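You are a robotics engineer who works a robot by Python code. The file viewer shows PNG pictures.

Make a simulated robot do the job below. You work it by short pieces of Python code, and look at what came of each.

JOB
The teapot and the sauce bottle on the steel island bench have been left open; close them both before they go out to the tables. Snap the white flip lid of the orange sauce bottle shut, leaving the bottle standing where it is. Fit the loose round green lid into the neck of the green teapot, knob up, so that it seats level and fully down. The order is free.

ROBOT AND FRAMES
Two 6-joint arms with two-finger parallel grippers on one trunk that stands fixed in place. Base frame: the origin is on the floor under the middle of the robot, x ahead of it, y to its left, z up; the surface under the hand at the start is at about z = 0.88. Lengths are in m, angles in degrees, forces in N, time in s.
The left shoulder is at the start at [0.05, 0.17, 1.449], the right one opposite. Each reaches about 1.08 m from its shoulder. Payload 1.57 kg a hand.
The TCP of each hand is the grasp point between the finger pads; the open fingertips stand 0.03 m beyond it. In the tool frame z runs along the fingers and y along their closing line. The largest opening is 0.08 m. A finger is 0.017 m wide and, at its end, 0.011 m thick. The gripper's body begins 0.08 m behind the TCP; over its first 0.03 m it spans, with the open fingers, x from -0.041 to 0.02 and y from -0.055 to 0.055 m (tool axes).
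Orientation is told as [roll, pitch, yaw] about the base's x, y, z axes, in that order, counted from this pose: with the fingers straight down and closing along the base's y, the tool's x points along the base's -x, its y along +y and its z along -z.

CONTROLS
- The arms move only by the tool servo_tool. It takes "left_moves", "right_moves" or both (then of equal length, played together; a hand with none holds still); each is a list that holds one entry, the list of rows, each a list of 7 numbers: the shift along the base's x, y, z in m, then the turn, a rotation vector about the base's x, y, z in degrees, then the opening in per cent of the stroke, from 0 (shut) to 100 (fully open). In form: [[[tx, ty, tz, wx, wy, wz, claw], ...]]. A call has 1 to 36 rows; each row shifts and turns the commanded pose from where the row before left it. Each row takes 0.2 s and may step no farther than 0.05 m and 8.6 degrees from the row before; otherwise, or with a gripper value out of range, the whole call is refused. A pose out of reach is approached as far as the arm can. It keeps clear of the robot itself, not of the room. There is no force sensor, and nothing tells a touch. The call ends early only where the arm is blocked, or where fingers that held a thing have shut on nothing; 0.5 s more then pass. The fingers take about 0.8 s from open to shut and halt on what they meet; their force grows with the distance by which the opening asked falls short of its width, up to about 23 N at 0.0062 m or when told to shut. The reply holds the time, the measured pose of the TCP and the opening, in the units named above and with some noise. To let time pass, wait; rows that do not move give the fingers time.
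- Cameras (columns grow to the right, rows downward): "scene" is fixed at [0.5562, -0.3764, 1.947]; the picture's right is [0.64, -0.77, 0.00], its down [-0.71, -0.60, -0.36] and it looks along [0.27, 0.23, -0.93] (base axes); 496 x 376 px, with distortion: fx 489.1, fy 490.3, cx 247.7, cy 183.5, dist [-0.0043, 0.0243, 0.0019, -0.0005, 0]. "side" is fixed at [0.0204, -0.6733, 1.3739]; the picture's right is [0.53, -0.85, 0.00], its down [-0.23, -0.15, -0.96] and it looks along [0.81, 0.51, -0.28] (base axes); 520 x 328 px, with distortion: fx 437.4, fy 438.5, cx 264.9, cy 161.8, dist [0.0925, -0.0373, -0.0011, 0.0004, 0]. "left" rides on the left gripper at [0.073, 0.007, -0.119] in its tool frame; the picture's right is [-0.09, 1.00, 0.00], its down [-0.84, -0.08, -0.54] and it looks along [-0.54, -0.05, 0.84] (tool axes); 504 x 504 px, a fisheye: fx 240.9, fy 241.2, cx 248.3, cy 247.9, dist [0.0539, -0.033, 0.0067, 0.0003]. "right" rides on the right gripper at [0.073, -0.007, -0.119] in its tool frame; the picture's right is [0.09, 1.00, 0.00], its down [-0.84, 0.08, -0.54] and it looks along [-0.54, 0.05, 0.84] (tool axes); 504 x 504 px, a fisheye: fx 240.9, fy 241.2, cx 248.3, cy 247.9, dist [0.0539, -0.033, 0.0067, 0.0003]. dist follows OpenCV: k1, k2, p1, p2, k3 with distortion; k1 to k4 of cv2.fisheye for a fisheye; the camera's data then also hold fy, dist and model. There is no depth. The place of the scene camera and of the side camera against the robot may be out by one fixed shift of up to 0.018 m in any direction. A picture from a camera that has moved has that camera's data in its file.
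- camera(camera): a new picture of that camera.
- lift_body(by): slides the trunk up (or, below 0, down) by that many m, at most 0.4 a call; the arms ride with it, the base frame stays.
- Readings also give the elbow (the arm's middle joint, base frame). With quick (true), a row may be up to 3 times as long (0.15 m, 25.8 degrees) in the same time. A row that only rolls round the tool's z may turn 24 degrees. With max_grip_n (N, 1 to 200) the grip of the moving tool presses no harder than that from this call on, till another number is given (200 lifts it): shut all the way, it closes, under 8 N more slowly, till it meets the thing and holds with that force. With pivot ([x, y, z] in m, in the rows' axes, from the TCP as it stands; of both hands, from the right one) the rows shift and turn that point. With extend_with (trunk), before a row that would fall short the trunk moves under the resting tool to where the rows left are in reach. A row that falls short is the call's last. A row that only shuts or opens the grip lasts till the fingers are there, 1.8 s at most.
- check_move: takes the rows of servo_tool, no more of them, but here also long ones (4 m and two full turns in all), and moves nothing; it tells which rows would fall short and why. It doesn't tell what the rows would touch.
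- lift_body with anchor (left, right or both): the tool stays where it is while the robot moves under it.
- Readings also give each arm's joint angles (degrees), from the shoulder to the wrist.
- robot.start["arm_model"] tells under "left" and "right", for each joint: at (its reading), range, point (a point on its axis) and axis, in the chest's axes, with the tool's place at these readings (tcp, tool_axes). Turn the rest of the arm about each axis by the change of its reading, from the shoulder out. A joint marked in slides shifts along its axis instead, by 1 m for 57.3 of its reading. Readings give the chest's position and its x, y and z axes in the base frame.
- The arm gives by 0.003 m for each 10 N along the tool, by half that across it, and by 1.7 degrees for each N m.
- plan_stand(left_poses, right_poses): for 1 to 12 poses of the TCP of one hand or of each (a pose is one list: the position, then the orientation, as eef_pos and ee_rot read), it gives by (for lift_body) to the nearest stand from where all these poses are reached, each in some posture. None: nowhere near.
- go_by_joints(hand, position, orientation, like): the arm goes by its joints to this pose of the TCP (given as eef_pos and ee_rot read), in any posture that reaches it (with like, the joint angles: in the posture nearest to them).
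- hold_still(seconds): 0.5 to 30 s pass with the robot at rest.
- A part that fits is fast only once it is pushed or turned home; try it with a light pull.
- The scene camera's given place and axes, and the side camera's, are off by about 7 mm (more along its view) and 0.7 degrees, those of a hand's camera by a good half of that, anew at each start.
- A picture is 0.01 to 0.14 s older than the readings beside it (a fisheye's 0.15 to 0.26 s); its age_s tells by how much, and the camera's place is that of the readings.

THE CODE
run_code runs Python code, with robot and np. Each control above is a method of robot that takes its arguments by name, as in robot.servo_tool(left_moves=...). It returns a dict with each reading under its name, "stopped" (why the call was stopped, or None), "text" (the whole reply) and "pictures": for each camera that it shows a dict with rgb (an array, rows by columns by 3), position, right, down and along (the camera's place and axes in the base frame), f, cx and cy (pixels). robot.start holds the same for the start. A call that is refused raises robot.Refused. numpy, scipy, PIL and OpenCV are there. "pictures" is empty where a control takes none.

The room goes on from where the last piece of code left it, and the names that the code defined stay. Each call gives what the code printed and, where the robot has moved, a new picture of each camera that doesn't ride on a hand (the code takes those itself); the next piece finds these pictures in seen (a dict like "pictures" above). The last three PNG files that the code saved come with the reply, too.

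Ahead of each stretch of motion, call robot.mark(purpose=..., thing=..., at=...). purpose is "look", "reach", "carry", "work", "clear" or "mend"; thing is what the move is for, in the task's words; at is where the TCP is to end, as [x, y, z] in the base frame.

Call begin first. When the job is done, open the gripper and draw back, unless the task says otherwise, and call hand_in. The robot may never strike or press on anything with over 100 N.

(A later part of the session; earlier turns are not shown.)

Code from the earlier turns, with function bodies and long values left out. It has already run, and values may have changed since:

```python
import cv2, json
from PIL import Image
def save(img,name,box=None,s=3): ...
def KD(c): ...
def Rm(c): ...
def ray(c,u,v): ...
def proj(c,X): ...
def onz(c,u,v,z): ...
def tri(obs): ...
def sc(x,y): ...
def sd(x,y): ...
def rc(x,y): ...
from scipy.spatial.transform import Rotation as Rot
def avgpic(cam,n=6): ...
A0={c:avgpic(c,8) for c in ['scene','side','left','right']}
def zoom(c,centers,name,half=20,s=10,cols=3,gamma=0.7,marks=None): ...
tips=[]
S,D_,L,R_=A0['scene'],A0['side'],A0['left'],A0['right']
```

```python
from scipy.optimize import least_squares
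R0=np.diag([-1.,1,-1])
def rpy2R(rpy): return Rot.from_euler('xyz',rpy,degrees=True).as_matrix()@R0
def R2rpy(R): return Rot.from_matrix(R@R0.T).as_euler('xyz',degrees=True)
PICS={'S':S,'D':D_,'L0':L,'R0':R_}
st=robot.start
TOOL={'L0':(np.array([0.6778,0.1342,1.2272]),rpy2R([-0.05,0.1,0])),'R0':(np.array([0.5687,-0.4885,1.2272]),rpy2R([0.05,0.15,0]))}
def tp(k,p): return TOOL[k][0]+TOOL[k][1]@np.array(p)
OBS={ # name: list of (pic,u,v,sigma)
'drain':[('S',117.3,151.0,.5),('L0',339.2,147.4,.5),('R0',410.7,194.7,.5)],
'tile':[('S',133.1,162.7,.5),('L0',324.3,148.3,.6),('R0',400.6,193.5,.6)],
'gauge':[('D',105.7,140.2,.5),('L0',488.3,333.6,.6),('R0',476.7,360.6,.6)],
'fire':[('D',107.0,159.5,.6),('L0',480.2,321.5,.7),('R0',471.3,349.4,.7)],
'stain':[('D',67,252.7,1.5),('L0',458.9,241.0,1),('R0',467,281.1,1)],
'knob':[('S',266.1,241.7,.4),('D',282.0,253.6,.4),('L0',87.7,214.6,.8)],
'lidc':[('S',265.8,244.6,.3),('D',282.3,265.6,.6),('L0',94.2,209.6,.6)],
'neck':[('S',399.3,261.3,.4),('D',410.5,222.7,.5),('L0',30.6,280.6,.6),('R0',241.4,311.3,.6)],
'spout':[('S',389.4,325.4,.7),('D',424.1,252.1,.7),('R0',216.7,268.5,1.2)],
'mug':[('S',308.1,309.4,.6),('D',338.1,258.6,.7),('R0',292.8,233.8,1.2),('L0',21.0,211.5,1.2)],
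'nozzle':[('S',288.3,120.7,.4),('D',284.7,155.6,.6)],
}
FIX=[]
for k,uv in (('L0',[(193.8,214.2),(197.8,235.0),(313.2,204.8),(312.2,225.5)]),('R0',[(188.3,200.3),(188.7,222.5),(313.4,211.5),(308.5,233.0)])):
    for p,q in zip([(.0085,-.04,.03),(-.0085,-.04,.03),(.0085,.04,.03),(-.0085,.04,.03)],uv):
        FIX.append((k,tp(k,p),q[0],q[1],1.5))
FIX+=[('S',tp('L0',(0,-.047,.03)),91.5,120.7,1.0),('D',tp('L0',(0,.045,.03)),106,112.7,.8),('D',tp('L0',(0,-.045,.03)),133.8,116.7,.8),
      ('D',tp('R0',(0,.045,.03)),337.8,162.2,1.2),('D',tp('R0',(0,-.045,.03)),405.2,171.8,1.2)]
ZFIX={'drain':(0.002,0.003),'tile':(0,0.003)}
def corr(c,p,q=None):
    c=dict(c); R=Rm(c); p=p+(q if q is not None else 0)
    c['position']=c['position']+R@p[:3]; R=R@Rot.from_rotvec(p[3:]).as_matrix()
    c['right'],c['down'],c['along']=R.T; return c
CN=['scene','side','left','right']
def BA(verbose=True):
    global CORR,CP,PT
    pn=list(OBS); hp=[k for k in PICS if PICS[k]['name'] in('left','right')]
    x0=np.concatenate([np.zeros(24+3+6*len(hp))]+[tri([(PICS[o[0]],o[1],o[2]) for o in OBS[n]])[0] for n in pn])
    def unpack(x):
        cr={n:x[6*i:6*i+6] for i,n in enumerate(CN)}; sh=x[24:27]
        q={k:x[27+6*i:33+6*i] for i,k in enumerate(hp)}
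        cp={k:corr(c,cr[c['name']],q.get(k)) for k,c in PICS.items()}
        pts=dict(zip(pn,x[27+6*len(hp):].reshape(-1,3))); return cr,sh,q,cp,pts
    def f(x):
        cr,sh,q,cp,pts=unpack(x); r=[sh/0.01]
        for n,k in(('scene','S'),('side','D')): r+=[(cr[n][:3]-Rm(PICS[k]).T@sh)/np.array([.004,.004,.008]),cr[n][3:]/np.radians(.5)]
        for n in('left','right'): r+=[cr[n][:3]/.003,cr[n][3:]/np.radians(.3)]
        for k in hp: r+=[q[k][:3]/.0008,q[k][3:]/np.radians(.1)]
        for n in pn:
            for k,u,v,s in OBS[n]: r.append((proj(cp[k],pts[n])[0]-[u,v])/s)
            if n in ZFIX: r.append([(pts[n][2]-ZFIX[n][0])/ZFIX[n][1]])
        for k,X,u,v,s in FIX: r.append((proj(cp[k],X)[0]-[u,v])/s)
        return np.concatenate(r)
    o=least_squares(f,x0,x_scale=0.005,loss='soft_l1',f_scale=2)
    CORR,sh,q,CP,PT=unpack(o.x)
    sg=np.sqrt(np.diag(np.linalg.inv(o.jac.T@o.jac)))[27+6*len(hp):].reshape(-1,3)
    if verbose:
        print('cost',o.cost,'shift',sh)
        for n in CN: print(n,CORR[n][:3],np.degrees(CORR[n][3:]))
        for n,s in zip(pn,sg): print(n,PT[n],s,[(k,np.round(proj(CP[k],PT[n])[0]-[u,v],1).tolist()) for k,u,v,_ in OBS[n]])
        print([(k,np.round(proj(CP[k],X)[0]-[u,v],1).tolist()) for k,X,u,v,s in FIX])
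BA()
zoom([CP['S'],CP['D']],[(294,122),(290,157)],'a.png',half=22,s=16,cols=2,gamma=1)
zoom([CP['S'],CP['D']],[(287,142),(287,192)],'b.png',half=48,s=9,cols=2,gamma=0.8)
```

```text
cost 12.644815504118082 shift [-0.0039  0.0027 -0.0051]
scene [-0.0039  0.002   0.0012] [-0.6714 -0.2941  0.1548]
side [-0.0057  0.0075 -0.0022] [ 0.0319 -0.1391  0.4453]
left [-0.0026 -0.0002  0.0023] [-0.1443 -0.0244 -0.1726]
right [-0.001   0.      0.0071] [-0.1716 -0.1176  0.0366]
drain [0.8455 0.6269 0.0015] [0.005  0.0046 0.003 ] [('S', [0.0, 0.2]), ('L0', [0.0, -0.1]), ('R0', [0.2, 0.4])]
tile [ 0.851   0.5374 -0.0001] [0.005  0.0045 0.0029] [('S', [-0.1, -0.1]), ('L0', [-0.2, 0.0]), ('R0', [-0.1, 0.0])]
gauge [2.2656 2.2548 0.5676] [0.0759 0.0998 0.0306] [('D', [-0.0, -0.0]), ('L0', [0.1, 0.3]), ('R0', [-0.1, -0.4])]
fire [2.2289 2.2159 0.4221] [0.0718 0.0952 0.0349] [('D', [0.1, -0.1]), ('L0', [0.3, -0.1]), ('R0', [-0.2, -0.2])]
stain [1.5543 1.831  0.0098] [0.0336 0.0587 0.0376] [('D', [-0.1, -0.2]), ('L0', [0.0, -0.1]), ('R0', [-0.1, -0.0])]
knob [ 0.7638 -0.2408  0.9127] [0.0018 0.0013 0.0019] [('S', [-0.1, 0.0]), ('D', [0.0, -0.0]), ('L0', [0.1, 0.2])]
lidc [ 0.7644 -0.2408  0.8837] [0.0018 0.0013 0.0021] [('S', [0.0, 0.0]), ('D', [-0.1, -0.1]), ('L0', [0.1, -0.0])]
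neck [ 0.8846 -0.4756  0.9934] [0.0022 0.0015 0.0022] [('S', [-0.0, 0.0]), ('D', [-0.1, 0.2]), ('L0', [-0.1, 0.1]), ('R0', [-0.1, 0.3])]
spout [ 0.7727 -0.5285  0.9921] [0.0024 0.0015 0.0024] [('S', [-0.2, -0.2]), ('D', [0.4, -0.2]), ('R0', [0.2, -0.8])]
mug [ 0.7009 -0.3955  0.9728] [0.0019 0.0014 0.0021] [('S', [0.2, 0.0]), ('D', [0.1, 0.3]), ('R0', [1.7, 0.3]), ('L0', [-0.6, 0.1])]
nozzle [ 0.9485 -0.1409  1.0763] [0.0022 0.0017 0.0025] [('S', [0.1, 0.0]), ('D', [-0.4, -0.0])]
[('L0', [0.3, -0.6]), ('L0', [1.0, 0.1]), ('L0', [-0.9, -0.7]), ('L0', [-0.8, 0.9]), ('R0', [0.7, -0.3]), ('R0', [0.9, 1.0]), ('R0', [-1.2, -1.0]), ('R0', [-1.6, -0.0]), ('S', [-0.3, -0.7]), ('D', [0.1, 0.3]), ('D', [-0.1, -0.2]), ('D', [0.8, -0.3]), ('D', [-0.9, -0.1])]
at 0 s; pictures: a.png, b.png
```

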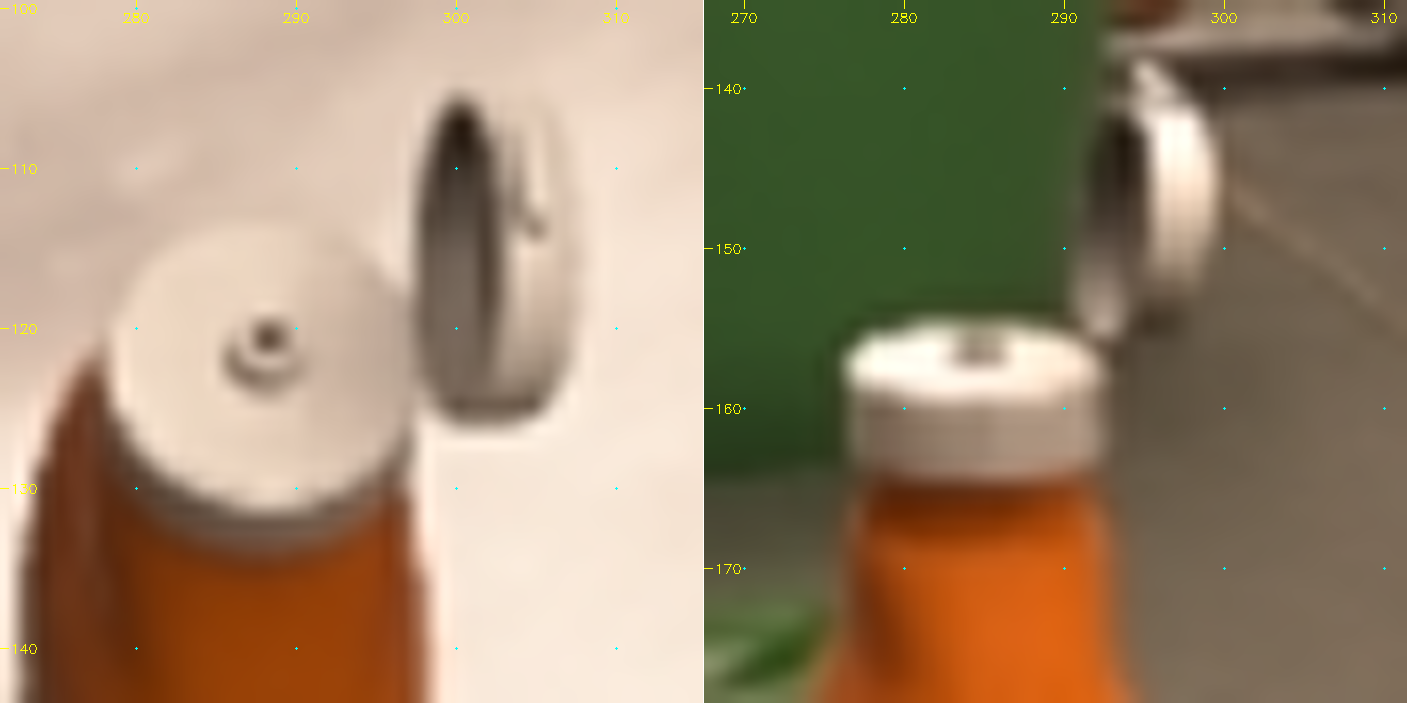

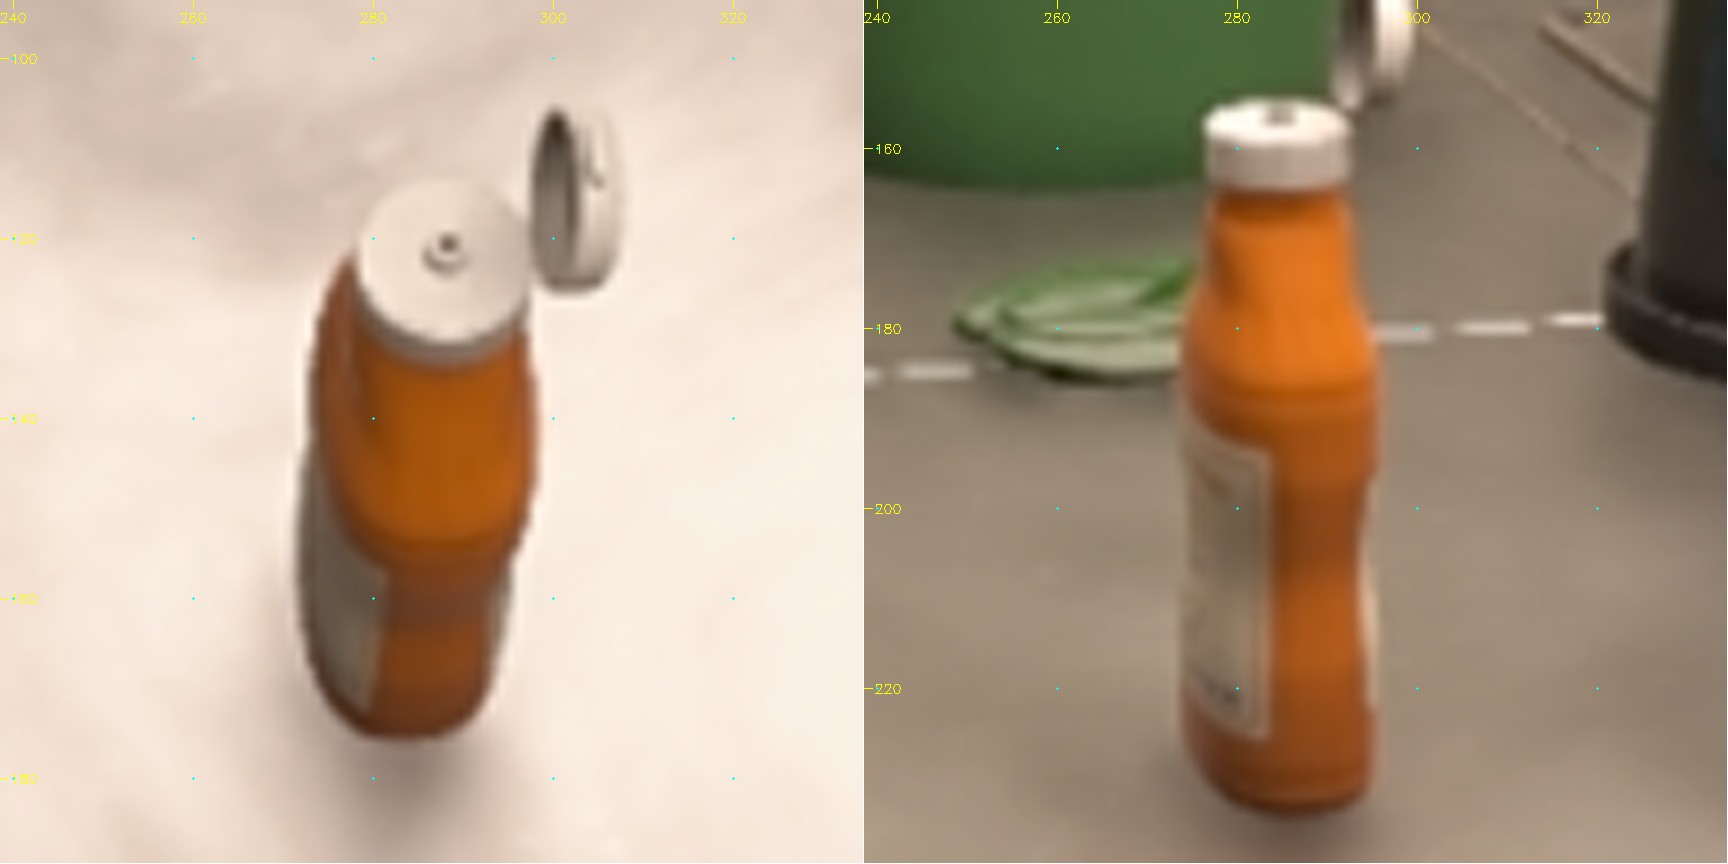

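```python
cS,cD=CP['S'],CP['D']
C,e=tri([(cS,287.9,122.5),(cD,284.5,157.0)]);print('collar top',C,e)
print('r',np.linalg.norm(onz(cS,278.2,122.5,C[2])-onz(cS,297.6,122.5,C[2]))/2)
T,e=tri([(cS,304.5,110.5),(cD,295.3,138.9)]);print('tab',T,e,T-C,np.degrees(np.arctan2(*(T-C)[[1,0]])))
M,e=tri([(cS,300.2,115.7),(cD,293.1,148.2)]);print('lid mouth',M,e,M-C,np.degrees(np.arctan2(*(M-C)[[1,0]])))
def circ(c,r,a=np.array([1.,0,0]),b=np.array([0,1.,0]),n=48):
    t=np.linspace(0,2*np.pi,n,endpoint=False)[:,None]; return np.array(c)+r*(np.cos(t)*a+np.sin(t)*b)
Z=np.array([0,0,1.])
def azv(a): return np.array([np.cos(np.radians(a)),np.sin(np.radians(a)),0])
def capmodel(C,az,ang,r=0.0195,t=0.010,hz=0.0):
    h=azv(az); w=azv(az+90); H=C+h*(r+0.001)+hz*Z; a=np.radians(ang)
    d=-h*np.cos(a)+Z*np.sin(a); n=h*np.sin(a)+Z*np.cos(a)
    return np.vstack([circ(C,r),circ(C-0.014*Z,r),circ(H+d*(r+.001),r,d,w),circ(H+d*(r+.001)+n*t,r,d,w)])
az=-47
h=azv(az);w=azv(az+90)
body=np.vstack([circ([C[0],C[1],z],1,w*a,h*b) for z,a,b in[(0.88,0.037,0.0245),(1.008,0.037,0.0245),(1.04,.022,.020)]])
zoom([cS,cD],[(294,122),(290,157)],'a.png',half=22,s=16,cols=2,gamma=1,marks=capmodel(C,az,100))
zoom([cS,cD,CP['L0']],[(287,142),(287,192),(132,290)],'b.png',half=48,s=6,cols=3,gamma=0.8,marks=body)
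```

```text
collar top [ 0.9463 -0.1422  1.0733] [0.0004, 0.0004]
r 0.019318168923524937
tab [ 0.9661 -0.1624  1.1186] [0.0001, 0.0001] [ 0.0197 -0.0202  0.0453] -45.724904919058474
lid mouth [ 0.9639 -0.1571  1.0943] [0.0005, 0.0005] [ 0.0176 -0.0149  0.021 ] -40.22872089385416
at 0 s; pictures: a.png, b.png
```

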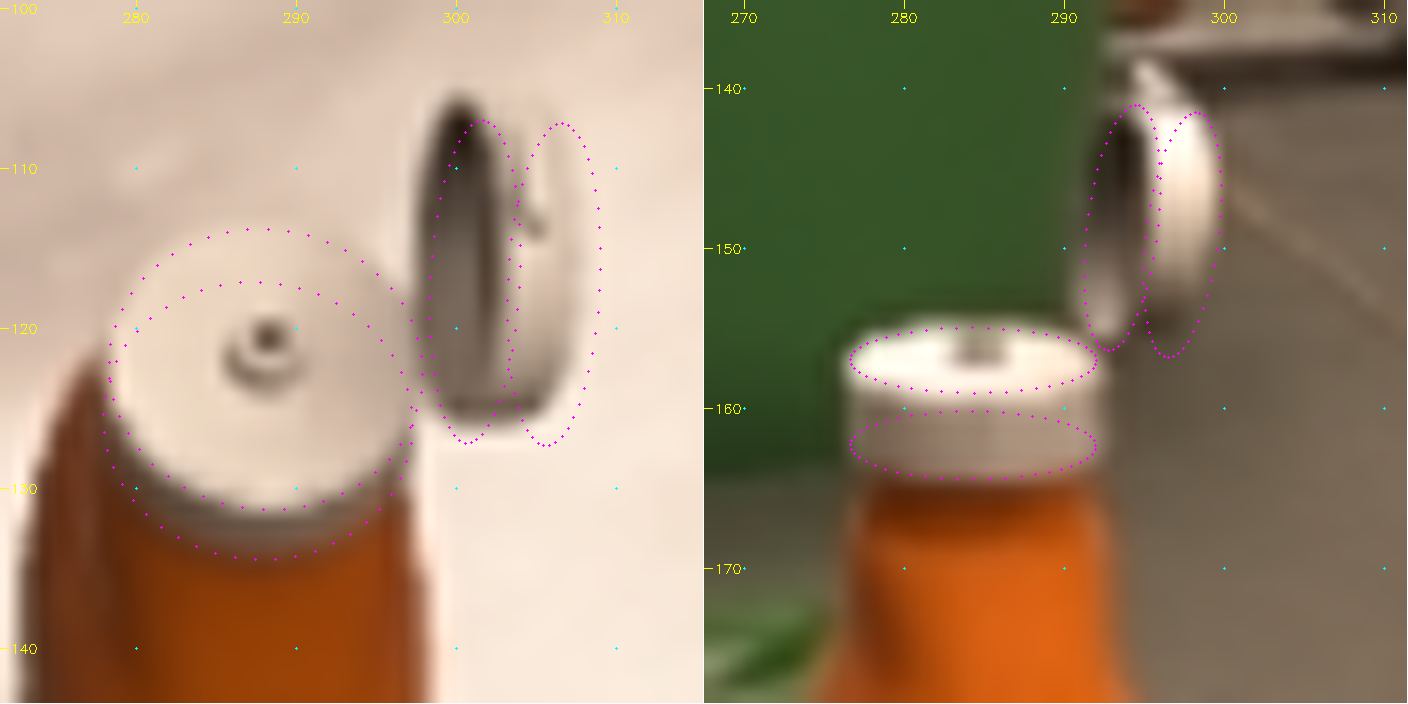

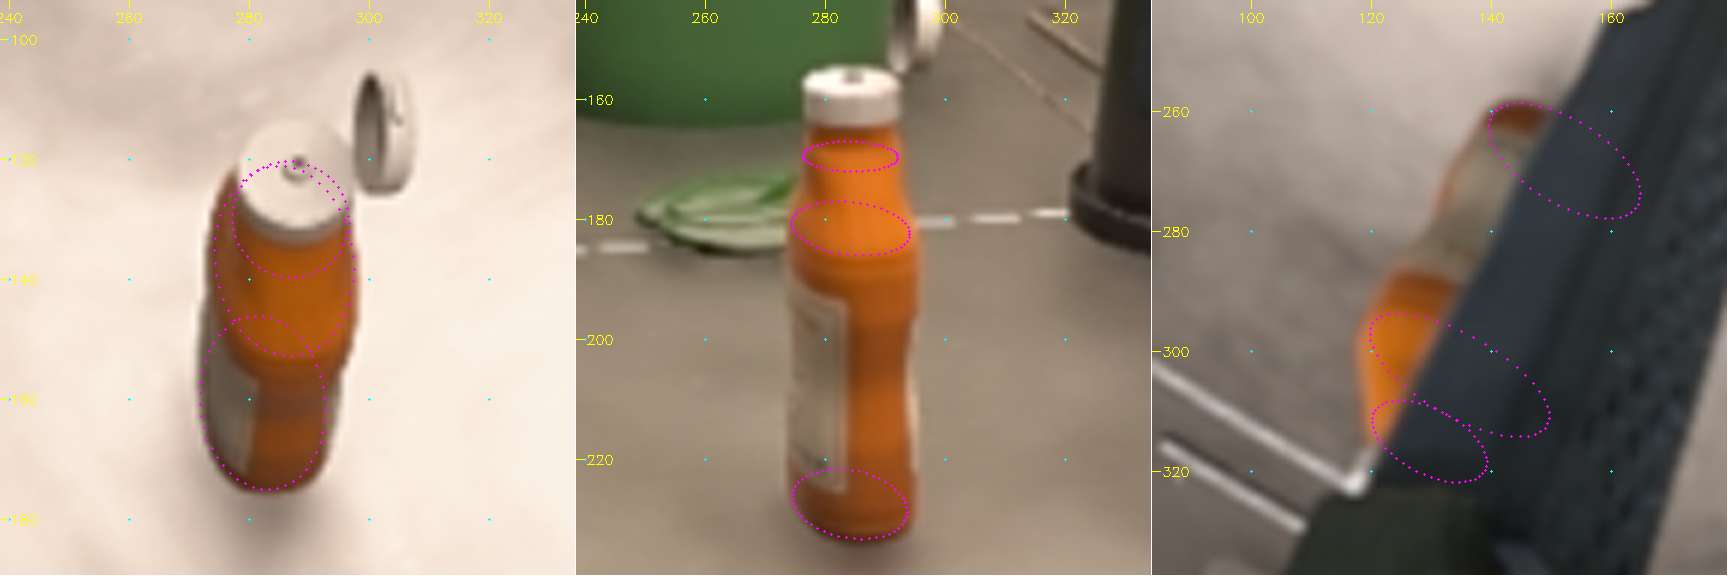

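```python
TL=0.22
def RT(az,tilt): return Rot.from_euler('ZY',[az,-tilt],degrees=True).as_matrix()@R0
# commanded state: wrist xy, orientation, claw
CMD={'left':dict(W=np.array([0.6775,0.1346]),R=R0.copy(),g=100),'right':dict(W=np.array([0.568,-0.488]),R=R0.copy(),g=100)}
ZW=1.448
def rel(s): return np.array([*s['W'],0])+TL*s['R'][:,2]
def rows_of(s0,states):
    rows=[];p=s0
    for s in states:
        rows.append([*map(float,rel(s)-rel(p)),*map(float,Rot.from_matrix(s['R']@p['R'].T).as_rotvec(degrees=True)),float(s['g'])]);p=s
    return rows
def ease(n):
    t=np.arange(1,n+1)/n; return t*t*(3-2*t)
def lerp(a,b,u):
    rv=Rot.from_matrix(b['R']@a['R'].T).as_rotvec()
    return dict(W=a['W']+(b['W']-a['W'])*u,R=Rot.from_rotvec(rv*u).as_matrix()@a['R'],g=a['g']+(b['g']-a['g'])*u)
def state_for(P,ptool,az,zw,g):
    from scipy.optimize import brentq
    v=np.array(ptool)+[0,0,TL]
    t=brentq(lambda t:zw+(RT(az,t)@v)[2]-P[2],3,110)
    R=RT(az,t); return dict(W=(np.array(P)-R@v)[:2],R=R,g=g,tilt=t)
LOG=[]
def go(left=None,right=None,check=False,**kw):
    a={}
    if left: a['left_moves']=[rows_of(CMD['left'],left)]
    if right: a['right_moves']=[rows_of(CMD['right'],right)]
    if check: return robot.check_move(**a)['text']
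    r=robot.servo_tool(**a,**kw)
    if left: CMD['left']=left[-1]
    if right: CMD['right']=right[-1]
    LOG.append(r); print(r['stopped']); print(r['text'])
    for k in CMD: print('cmd',k,rel(CMD[k])+ZW*Z,R2rpy(CMD[k]['R']))
    return r
def lift(by):
    global ZW
    r=robot.lift_body(by=float(by)); ZW+=by; LOG.append(r); print(r['stopped']); print(r['text'])
    for k in CMD: print('cmd',k,rel(CMD[k])+ZW*Z,R2rpy(CMD[k]['R']))
    return r
C=np.array([0.947,-0.1418,1.0733]); AZ=-43; h=azv(AZ); w=azv(AZ+90); ZB=1.175
sL=state_for([C[0],C[1],1.049],(0,0,0.016),AZ,ZB,100)
sR=state_for(C+h*0.060+w*0.006+Z*0.026,(0.0085,0,0.03),AZ+90,ZB,0)
print(sL,sR)
pl=[lerp(CMD['left'],sL,u) for u in ease(17)]; pr=[lerp(CMD['right'],sR,u) for u in ease(17)]
for i,s in enumerate(pr): s['g']=max(0,100-20*max(0,i-3))
print(np.abs(np.linalg.norm(np.array(rows_of(CMD['right'],pr))[:,:3],axis=1)).max(),np.linalg.norm(np.array(rows_of(CMD['right'],pr))[:,3:6],axis=1).max())
print(go(pl,pr,check=True))
```

```text
{'W': array([ 0.8011, -0.0057]), 'R': array([[-0.3905,  0.682 ,  0.6184],
       [ 0.3641,  0.7314, -0.5767],
       [-0.8455, -0.    , -0.5339]]), 'g': 100, 'tilt': 57.730772012943135} {'W': array([ 0.8324, -0.3527]), 'R': array([[-0.1842, -0.7314,  0.6567],
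       [-0.1975,  0.682 ,  0.7042],
       [-0.9628,  0.    , -0.2701]]), 'g': 0, 'tilt': 74.33196323433505}
0.048988460279051044 7.587755048499516
every row is in reach
at 0 s; pictures: scene, side
```

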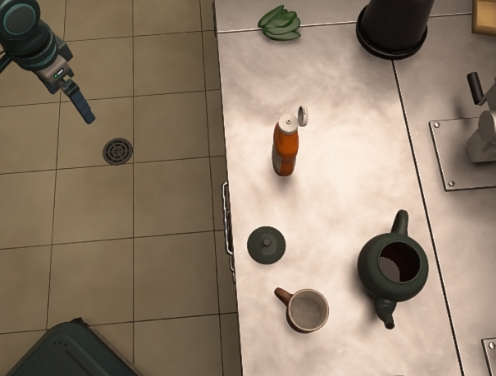

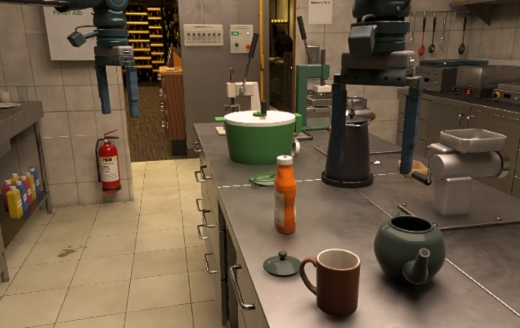

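```python
robot.mark(purpose='reach',thing='orange sauce bottle and its white flip lid',at=(rel(sL)+ZB*Z).round(4).tolist())
r=go(pl,pr)
if r['stopped'] is None:
    PICS['L1']=avgpic('left',4); PICS['R1']=avgpic('right',4); PICS['S1']=avgpic('scene',4); PICS['D1']=avgpic('side',4)
    ok=all(np.linalg.norm(np.array(r[k+'_eef_pos'])-rel(CMD[k])-ZW*Z)<0.012 for k in CMD)
    if ok:
        r=lift(-0.195)
        PICS['L2']=avgpic('left',4); PICS['R2']=avgpic('right',4); PICS['S2']=avgpic('scene',4); PICS['D2']=avgpic('side',4)
        save(PICS['L2']['rgb'],'a.png',None,2); save(PICS['R2']['rgb'],'b.png',None,2)
```

```text
None
time_s: 4.6
left_eef_pos: [0.9382, -0.1324, 1.3288]
left_ee_rot: [-0.4, -57.7, -42.4]
left_finger_gap: 0.08
left_joint angles: [-13.2, 0.0, 10.0, 11.1, 38.1, -42.7, -46.6]
left_elbow: [0.7013, 0.017, 1.445]
right_eef_pos: [0.9762, -0.1985, 1.387]
right_ee_rot: [0.0, -74.5, 46.9]
right_finger_gap: 0.0002
right_joint angles: [13.2, 0.0, 11.1, 11.8, 72.3, -61.4, -81.4]
right_elbow: [0.7321, -0.3287, 1.4493]
left joints allow a turn about the tool's z of: [120.0, -220.0]
right joints allow a turn about the tool's z of: [250.0, -90.0]
trunk travel left (down, up): [-0.954, 0.016]
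chest position: [0.0029, -0.0012, 1.4484]
chest axes: [[1.0, 0.0, -0.0019], [0.0, 1.0, 0.0005], [0.0019, -0.0005, 1.0]]
cmd left [ 0.9371 -0.1326  1.3305] [  0.     -57.7308 -43.    ]
cmd right [ 0.9768 -0.1978  1.3886] [ -0.    -74.332  47.   ]
None
time_s: 7.4
left_eef_pos: [0.9358, -0.1336, 1.1346]
left_ee_rot: [0.2, -57.8, -42.8]
left_finger_gap: 0.08
left_joint angles: [-13.3, 0.0, 10.0, 11.1, 38.1, -42.5, -46.9]
left_elbow: [0.7001, 0.0177, 1.255]
right_eef_pos: [0.9768, -0.1984, 1.1925]
right_ee_rot: [0.0, -74.5, 46.9]
right_finger_gap: 0.0002
right_joint angles: [13.2, 0.0, 11.1, 11.9, 72.3, -61.4, -81.4]
right_elbow: [0.7341, -0.3258, 1.2542]
trunk travel left (down, up): [-0.759, 0.211]
chest position: [0.0023, 0.0003, 1.2531]
chest axes: [[1.0, 0.0, -0.0018], [0.0, 1.0, 0.0005], [0.0018, -0.0005, 1.0]]
cmd left [ 0.9371 -0.1326  1.1355] [  0.     -57.7308 -43.    ]
cmd right [ 0.9768 -0.1978  1.1936] [ -0.    -74.332  47.   ]
at 7 s; pictures: scene, side, a.png, b.png
```

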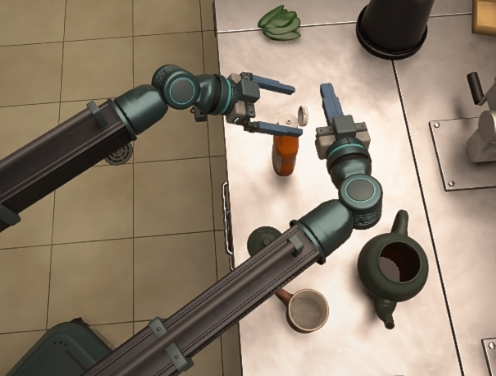

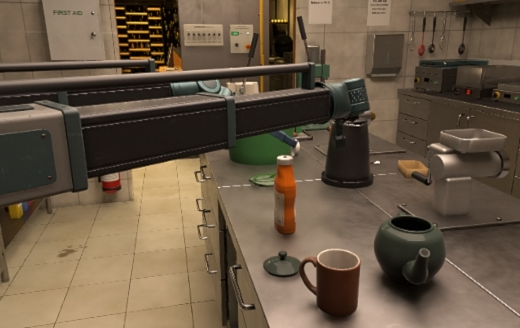

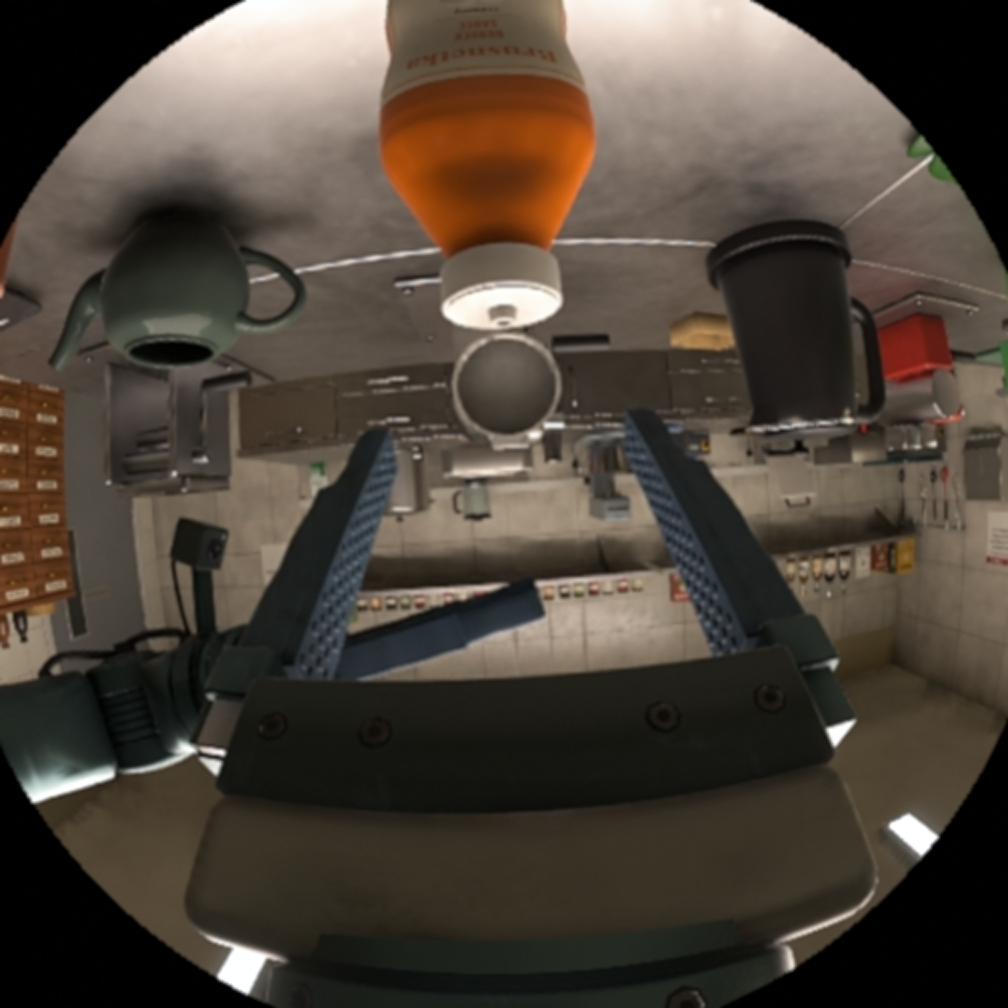

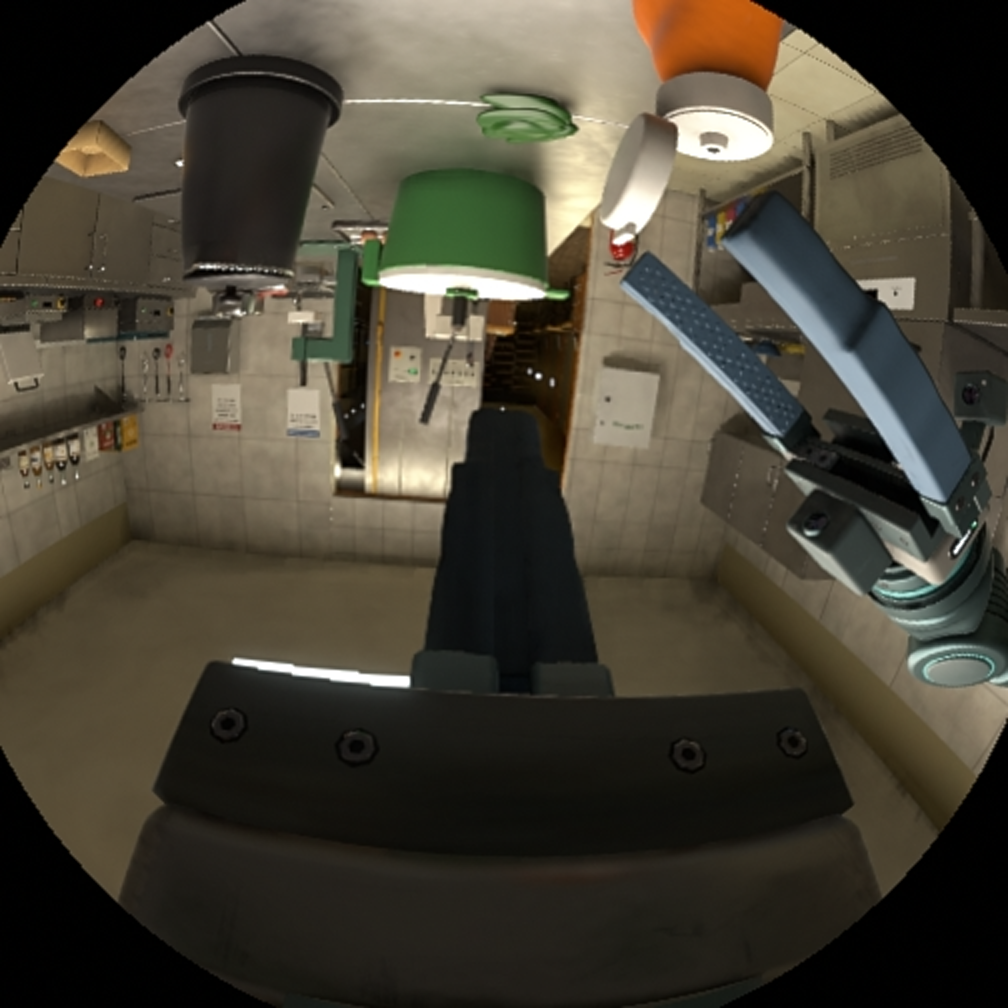

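```python
def cc(k): return corr(PICS[k],CORR[PICS[k]['name']])
zoom([cc('L2'),cc('R2')],[(251,168),(345,80)],'a.png',half=60,s=7,cols=2,gamma=1,marks=capmodel(C,AZ,100,t=0.009))
zoom([cc('L2'),cc('L1')],[(80,160),tuple(proj(cc('L1'),PT['neck'])[0])],'b.png',half=60,s=7,cols=2,gamma=0.6,marks=np.vstack([circ(PT['neck'],0.0395),PT['spout']]))
zoom([cc('S2')],[(300,112)],'c.png',half=50,s=9,gamma=1,marks=np.vstack([rel(CMD[k])+(ZW-0.001)*Z+CMD[k]['R']@np.array([-0.0085,sy*(y+0.009),0.03]) for k,y in(('left',0.04),('right',0)) for sy in(-1,1)]))
```

```text
at 7 s; pictures: a.png, b.png, c.png
```

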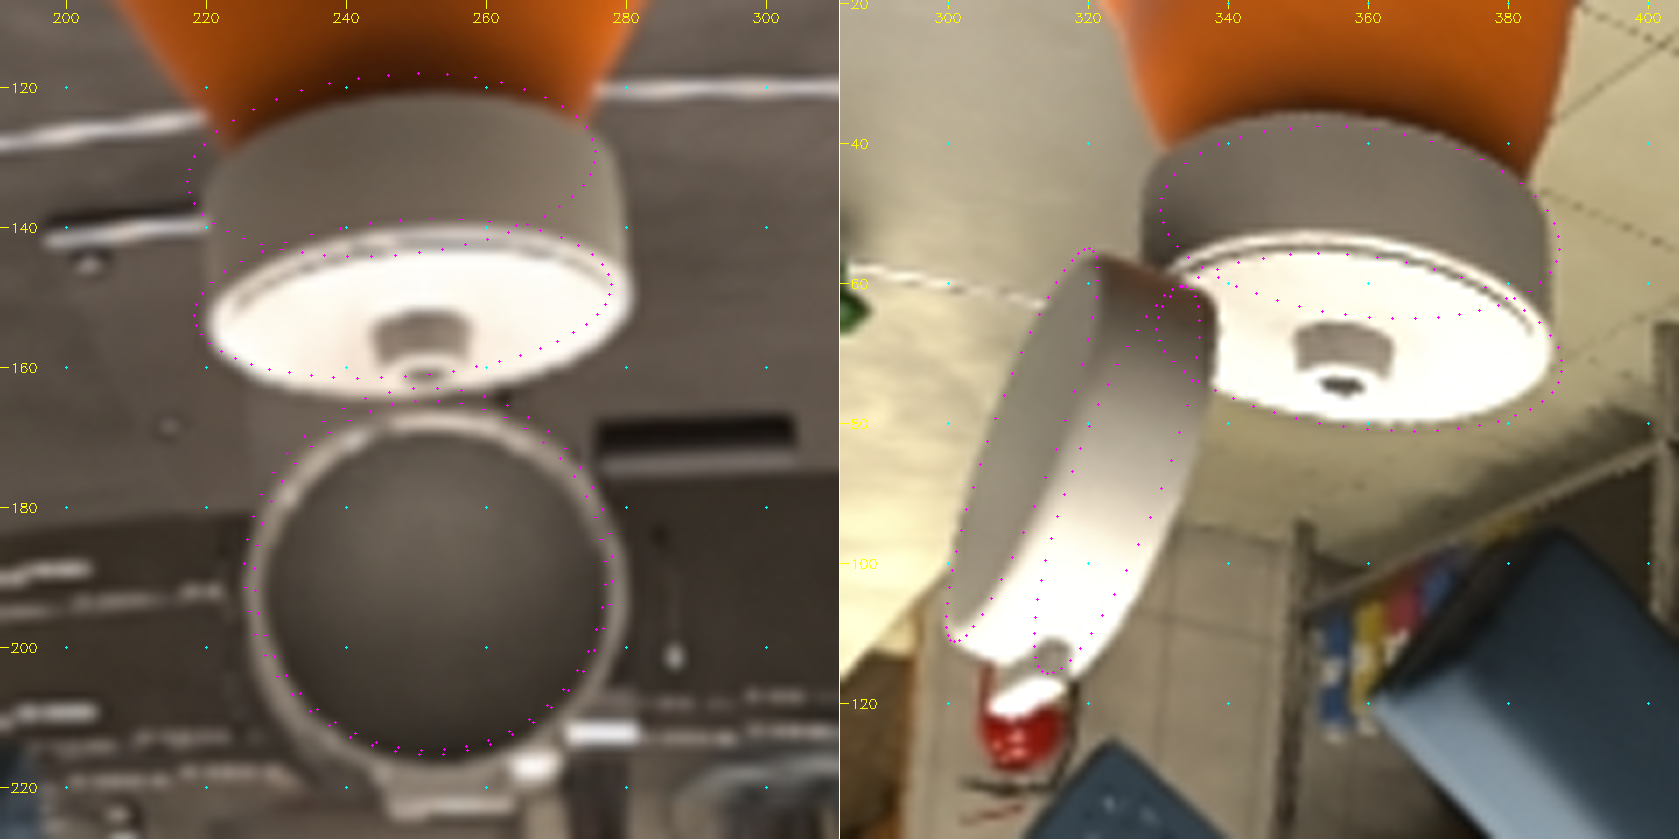

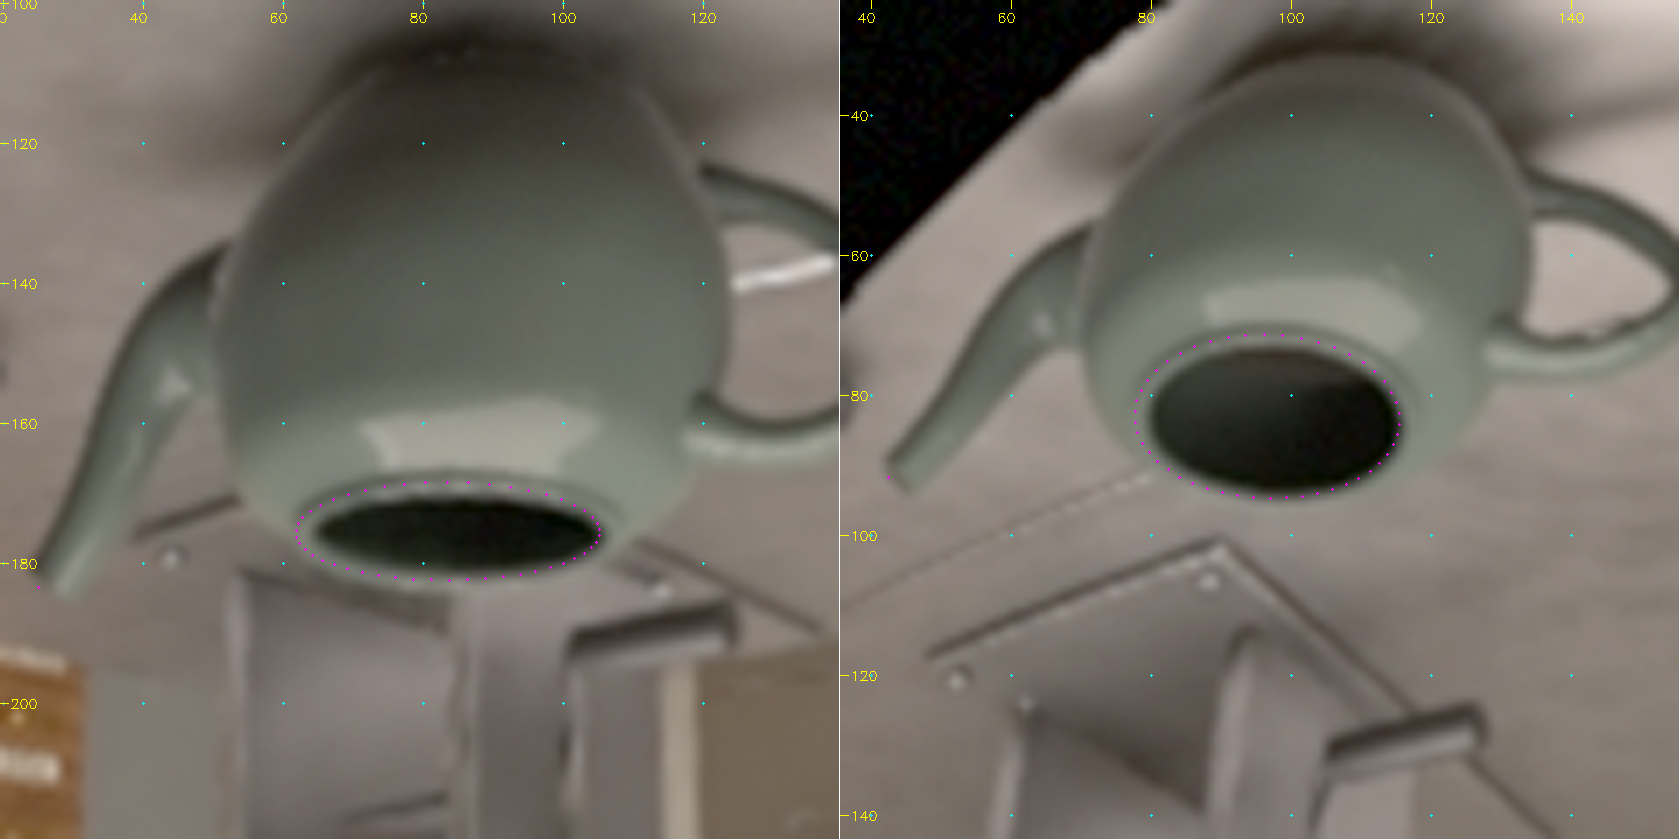

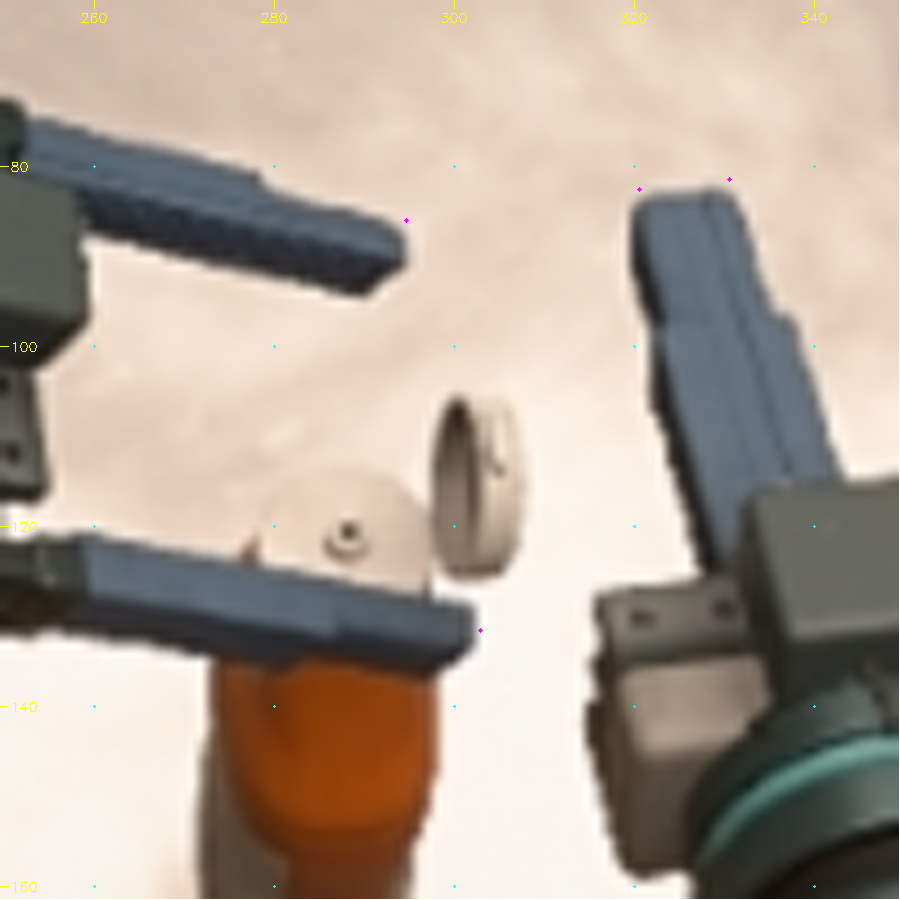

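```python
OBS['nozzle']+=[('L2',251.1,161.2,.7),('R2',356.2,74.5,.7)]
OBS['neck']+=[('L2',85.0,176.0,.6),('L1',97.9,83.6,.6)]
OBS['spout']+=[('L2',26.6,183.6,.8),('L1',43.7,91.8,.8)]
OBS['gauge']+=[('R2',310.5,131.0,2.5)]
BA(False); print(PT['nozzle'],PT['neck'],PT['knob'],CORR)
robot.mark(purpose='reach',thing='orange sauce bottle',at=(rel(sL)+ZB*Z).round(4).tolist())
r=lift(ZB-ZW)
PICS['L3']=avgpic('left',4); PICS['R3']=avgpic('right',4)
save(PICS['L3']['rgb'],'a.png',None,2); save(PICS['R3']['rgb'],'b.png',None,2)
C=PT['nozzle']-0.0045*Z
zoom([cc('L3'),cc('R3')],[tuple(proj(cc('L3'),C+0.01*Z)[0]),tuple(proj(cc('R3'),C+0.015*Z+0.02*h)[0])],'c.png',half=70,s=6,cols=2,gamma=1,marks=np.vstack([capmodel(C,AZ,100,t=0.009),PT['nozzle']]))
```

```text
[ 0.9485 -0.1419  1.0785] [ 0.8859 -0.4758  0.9934] [ 0.7648 -0.2411  0.9129] {'scene': array([-0.0038,  0.003 ,  0.0011, -0.0101, -0.0044,  0.0017]), 'side': array([-0.0055,  0.0087, -0.0026,  0.0023, -0.0023,  0.0063]), 'left': array([-0.003 , -0.0009,  0.0014, -0.0045, -0.0006, -0.0041]), 'right': array([-0.0009,  0.0001,  0.0076, -0.0047, -0.0023,  0.0009])}
None
time_s: 8.9
left_eef_pos: [0.9351, -0.1345, 1.0566]
left_ee_rot: [0.2, -57.7, -42.8]
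left_finger_gap: 0.08
left_joint angles: [-13.3, 0.0, 10.0, 11.1, 37.9, -42.5, -46.7]
left_elbow: [0.6994, 0.0167, 1.1743]
right_eef_pos: [0.9764, -0.1978, 1.1154]
right_ee_rot: [0.0, -74.5, 46.9]
right_finger_gap: 0.0002
right_joint angles: [13.2, 0.0, 11.1, 11.9, 72.3, -61.4, -81.4]
right_elbow: [0.7354, -0.3306, 1.1762]
trunk travel left (down, up): [-0.681, 0.289]
chest position: [0.0029, -0.0005, 1.1751]
chest axes: [[1.0, 0.0, -0.0018], [0.0, 1.0, 0.0005], [0.0018, -0.0005, 1.0]]
cmd left [ 0.9371 -0.1326  1.0575] [  0.     -57.7308 -43.    ]
cmd right [ 0.9768 -0.1978  1.1156] [ -0.    -74.332  47.   ]
at 9 s; pictures: scene, side, a.png, b.png, c.png
```

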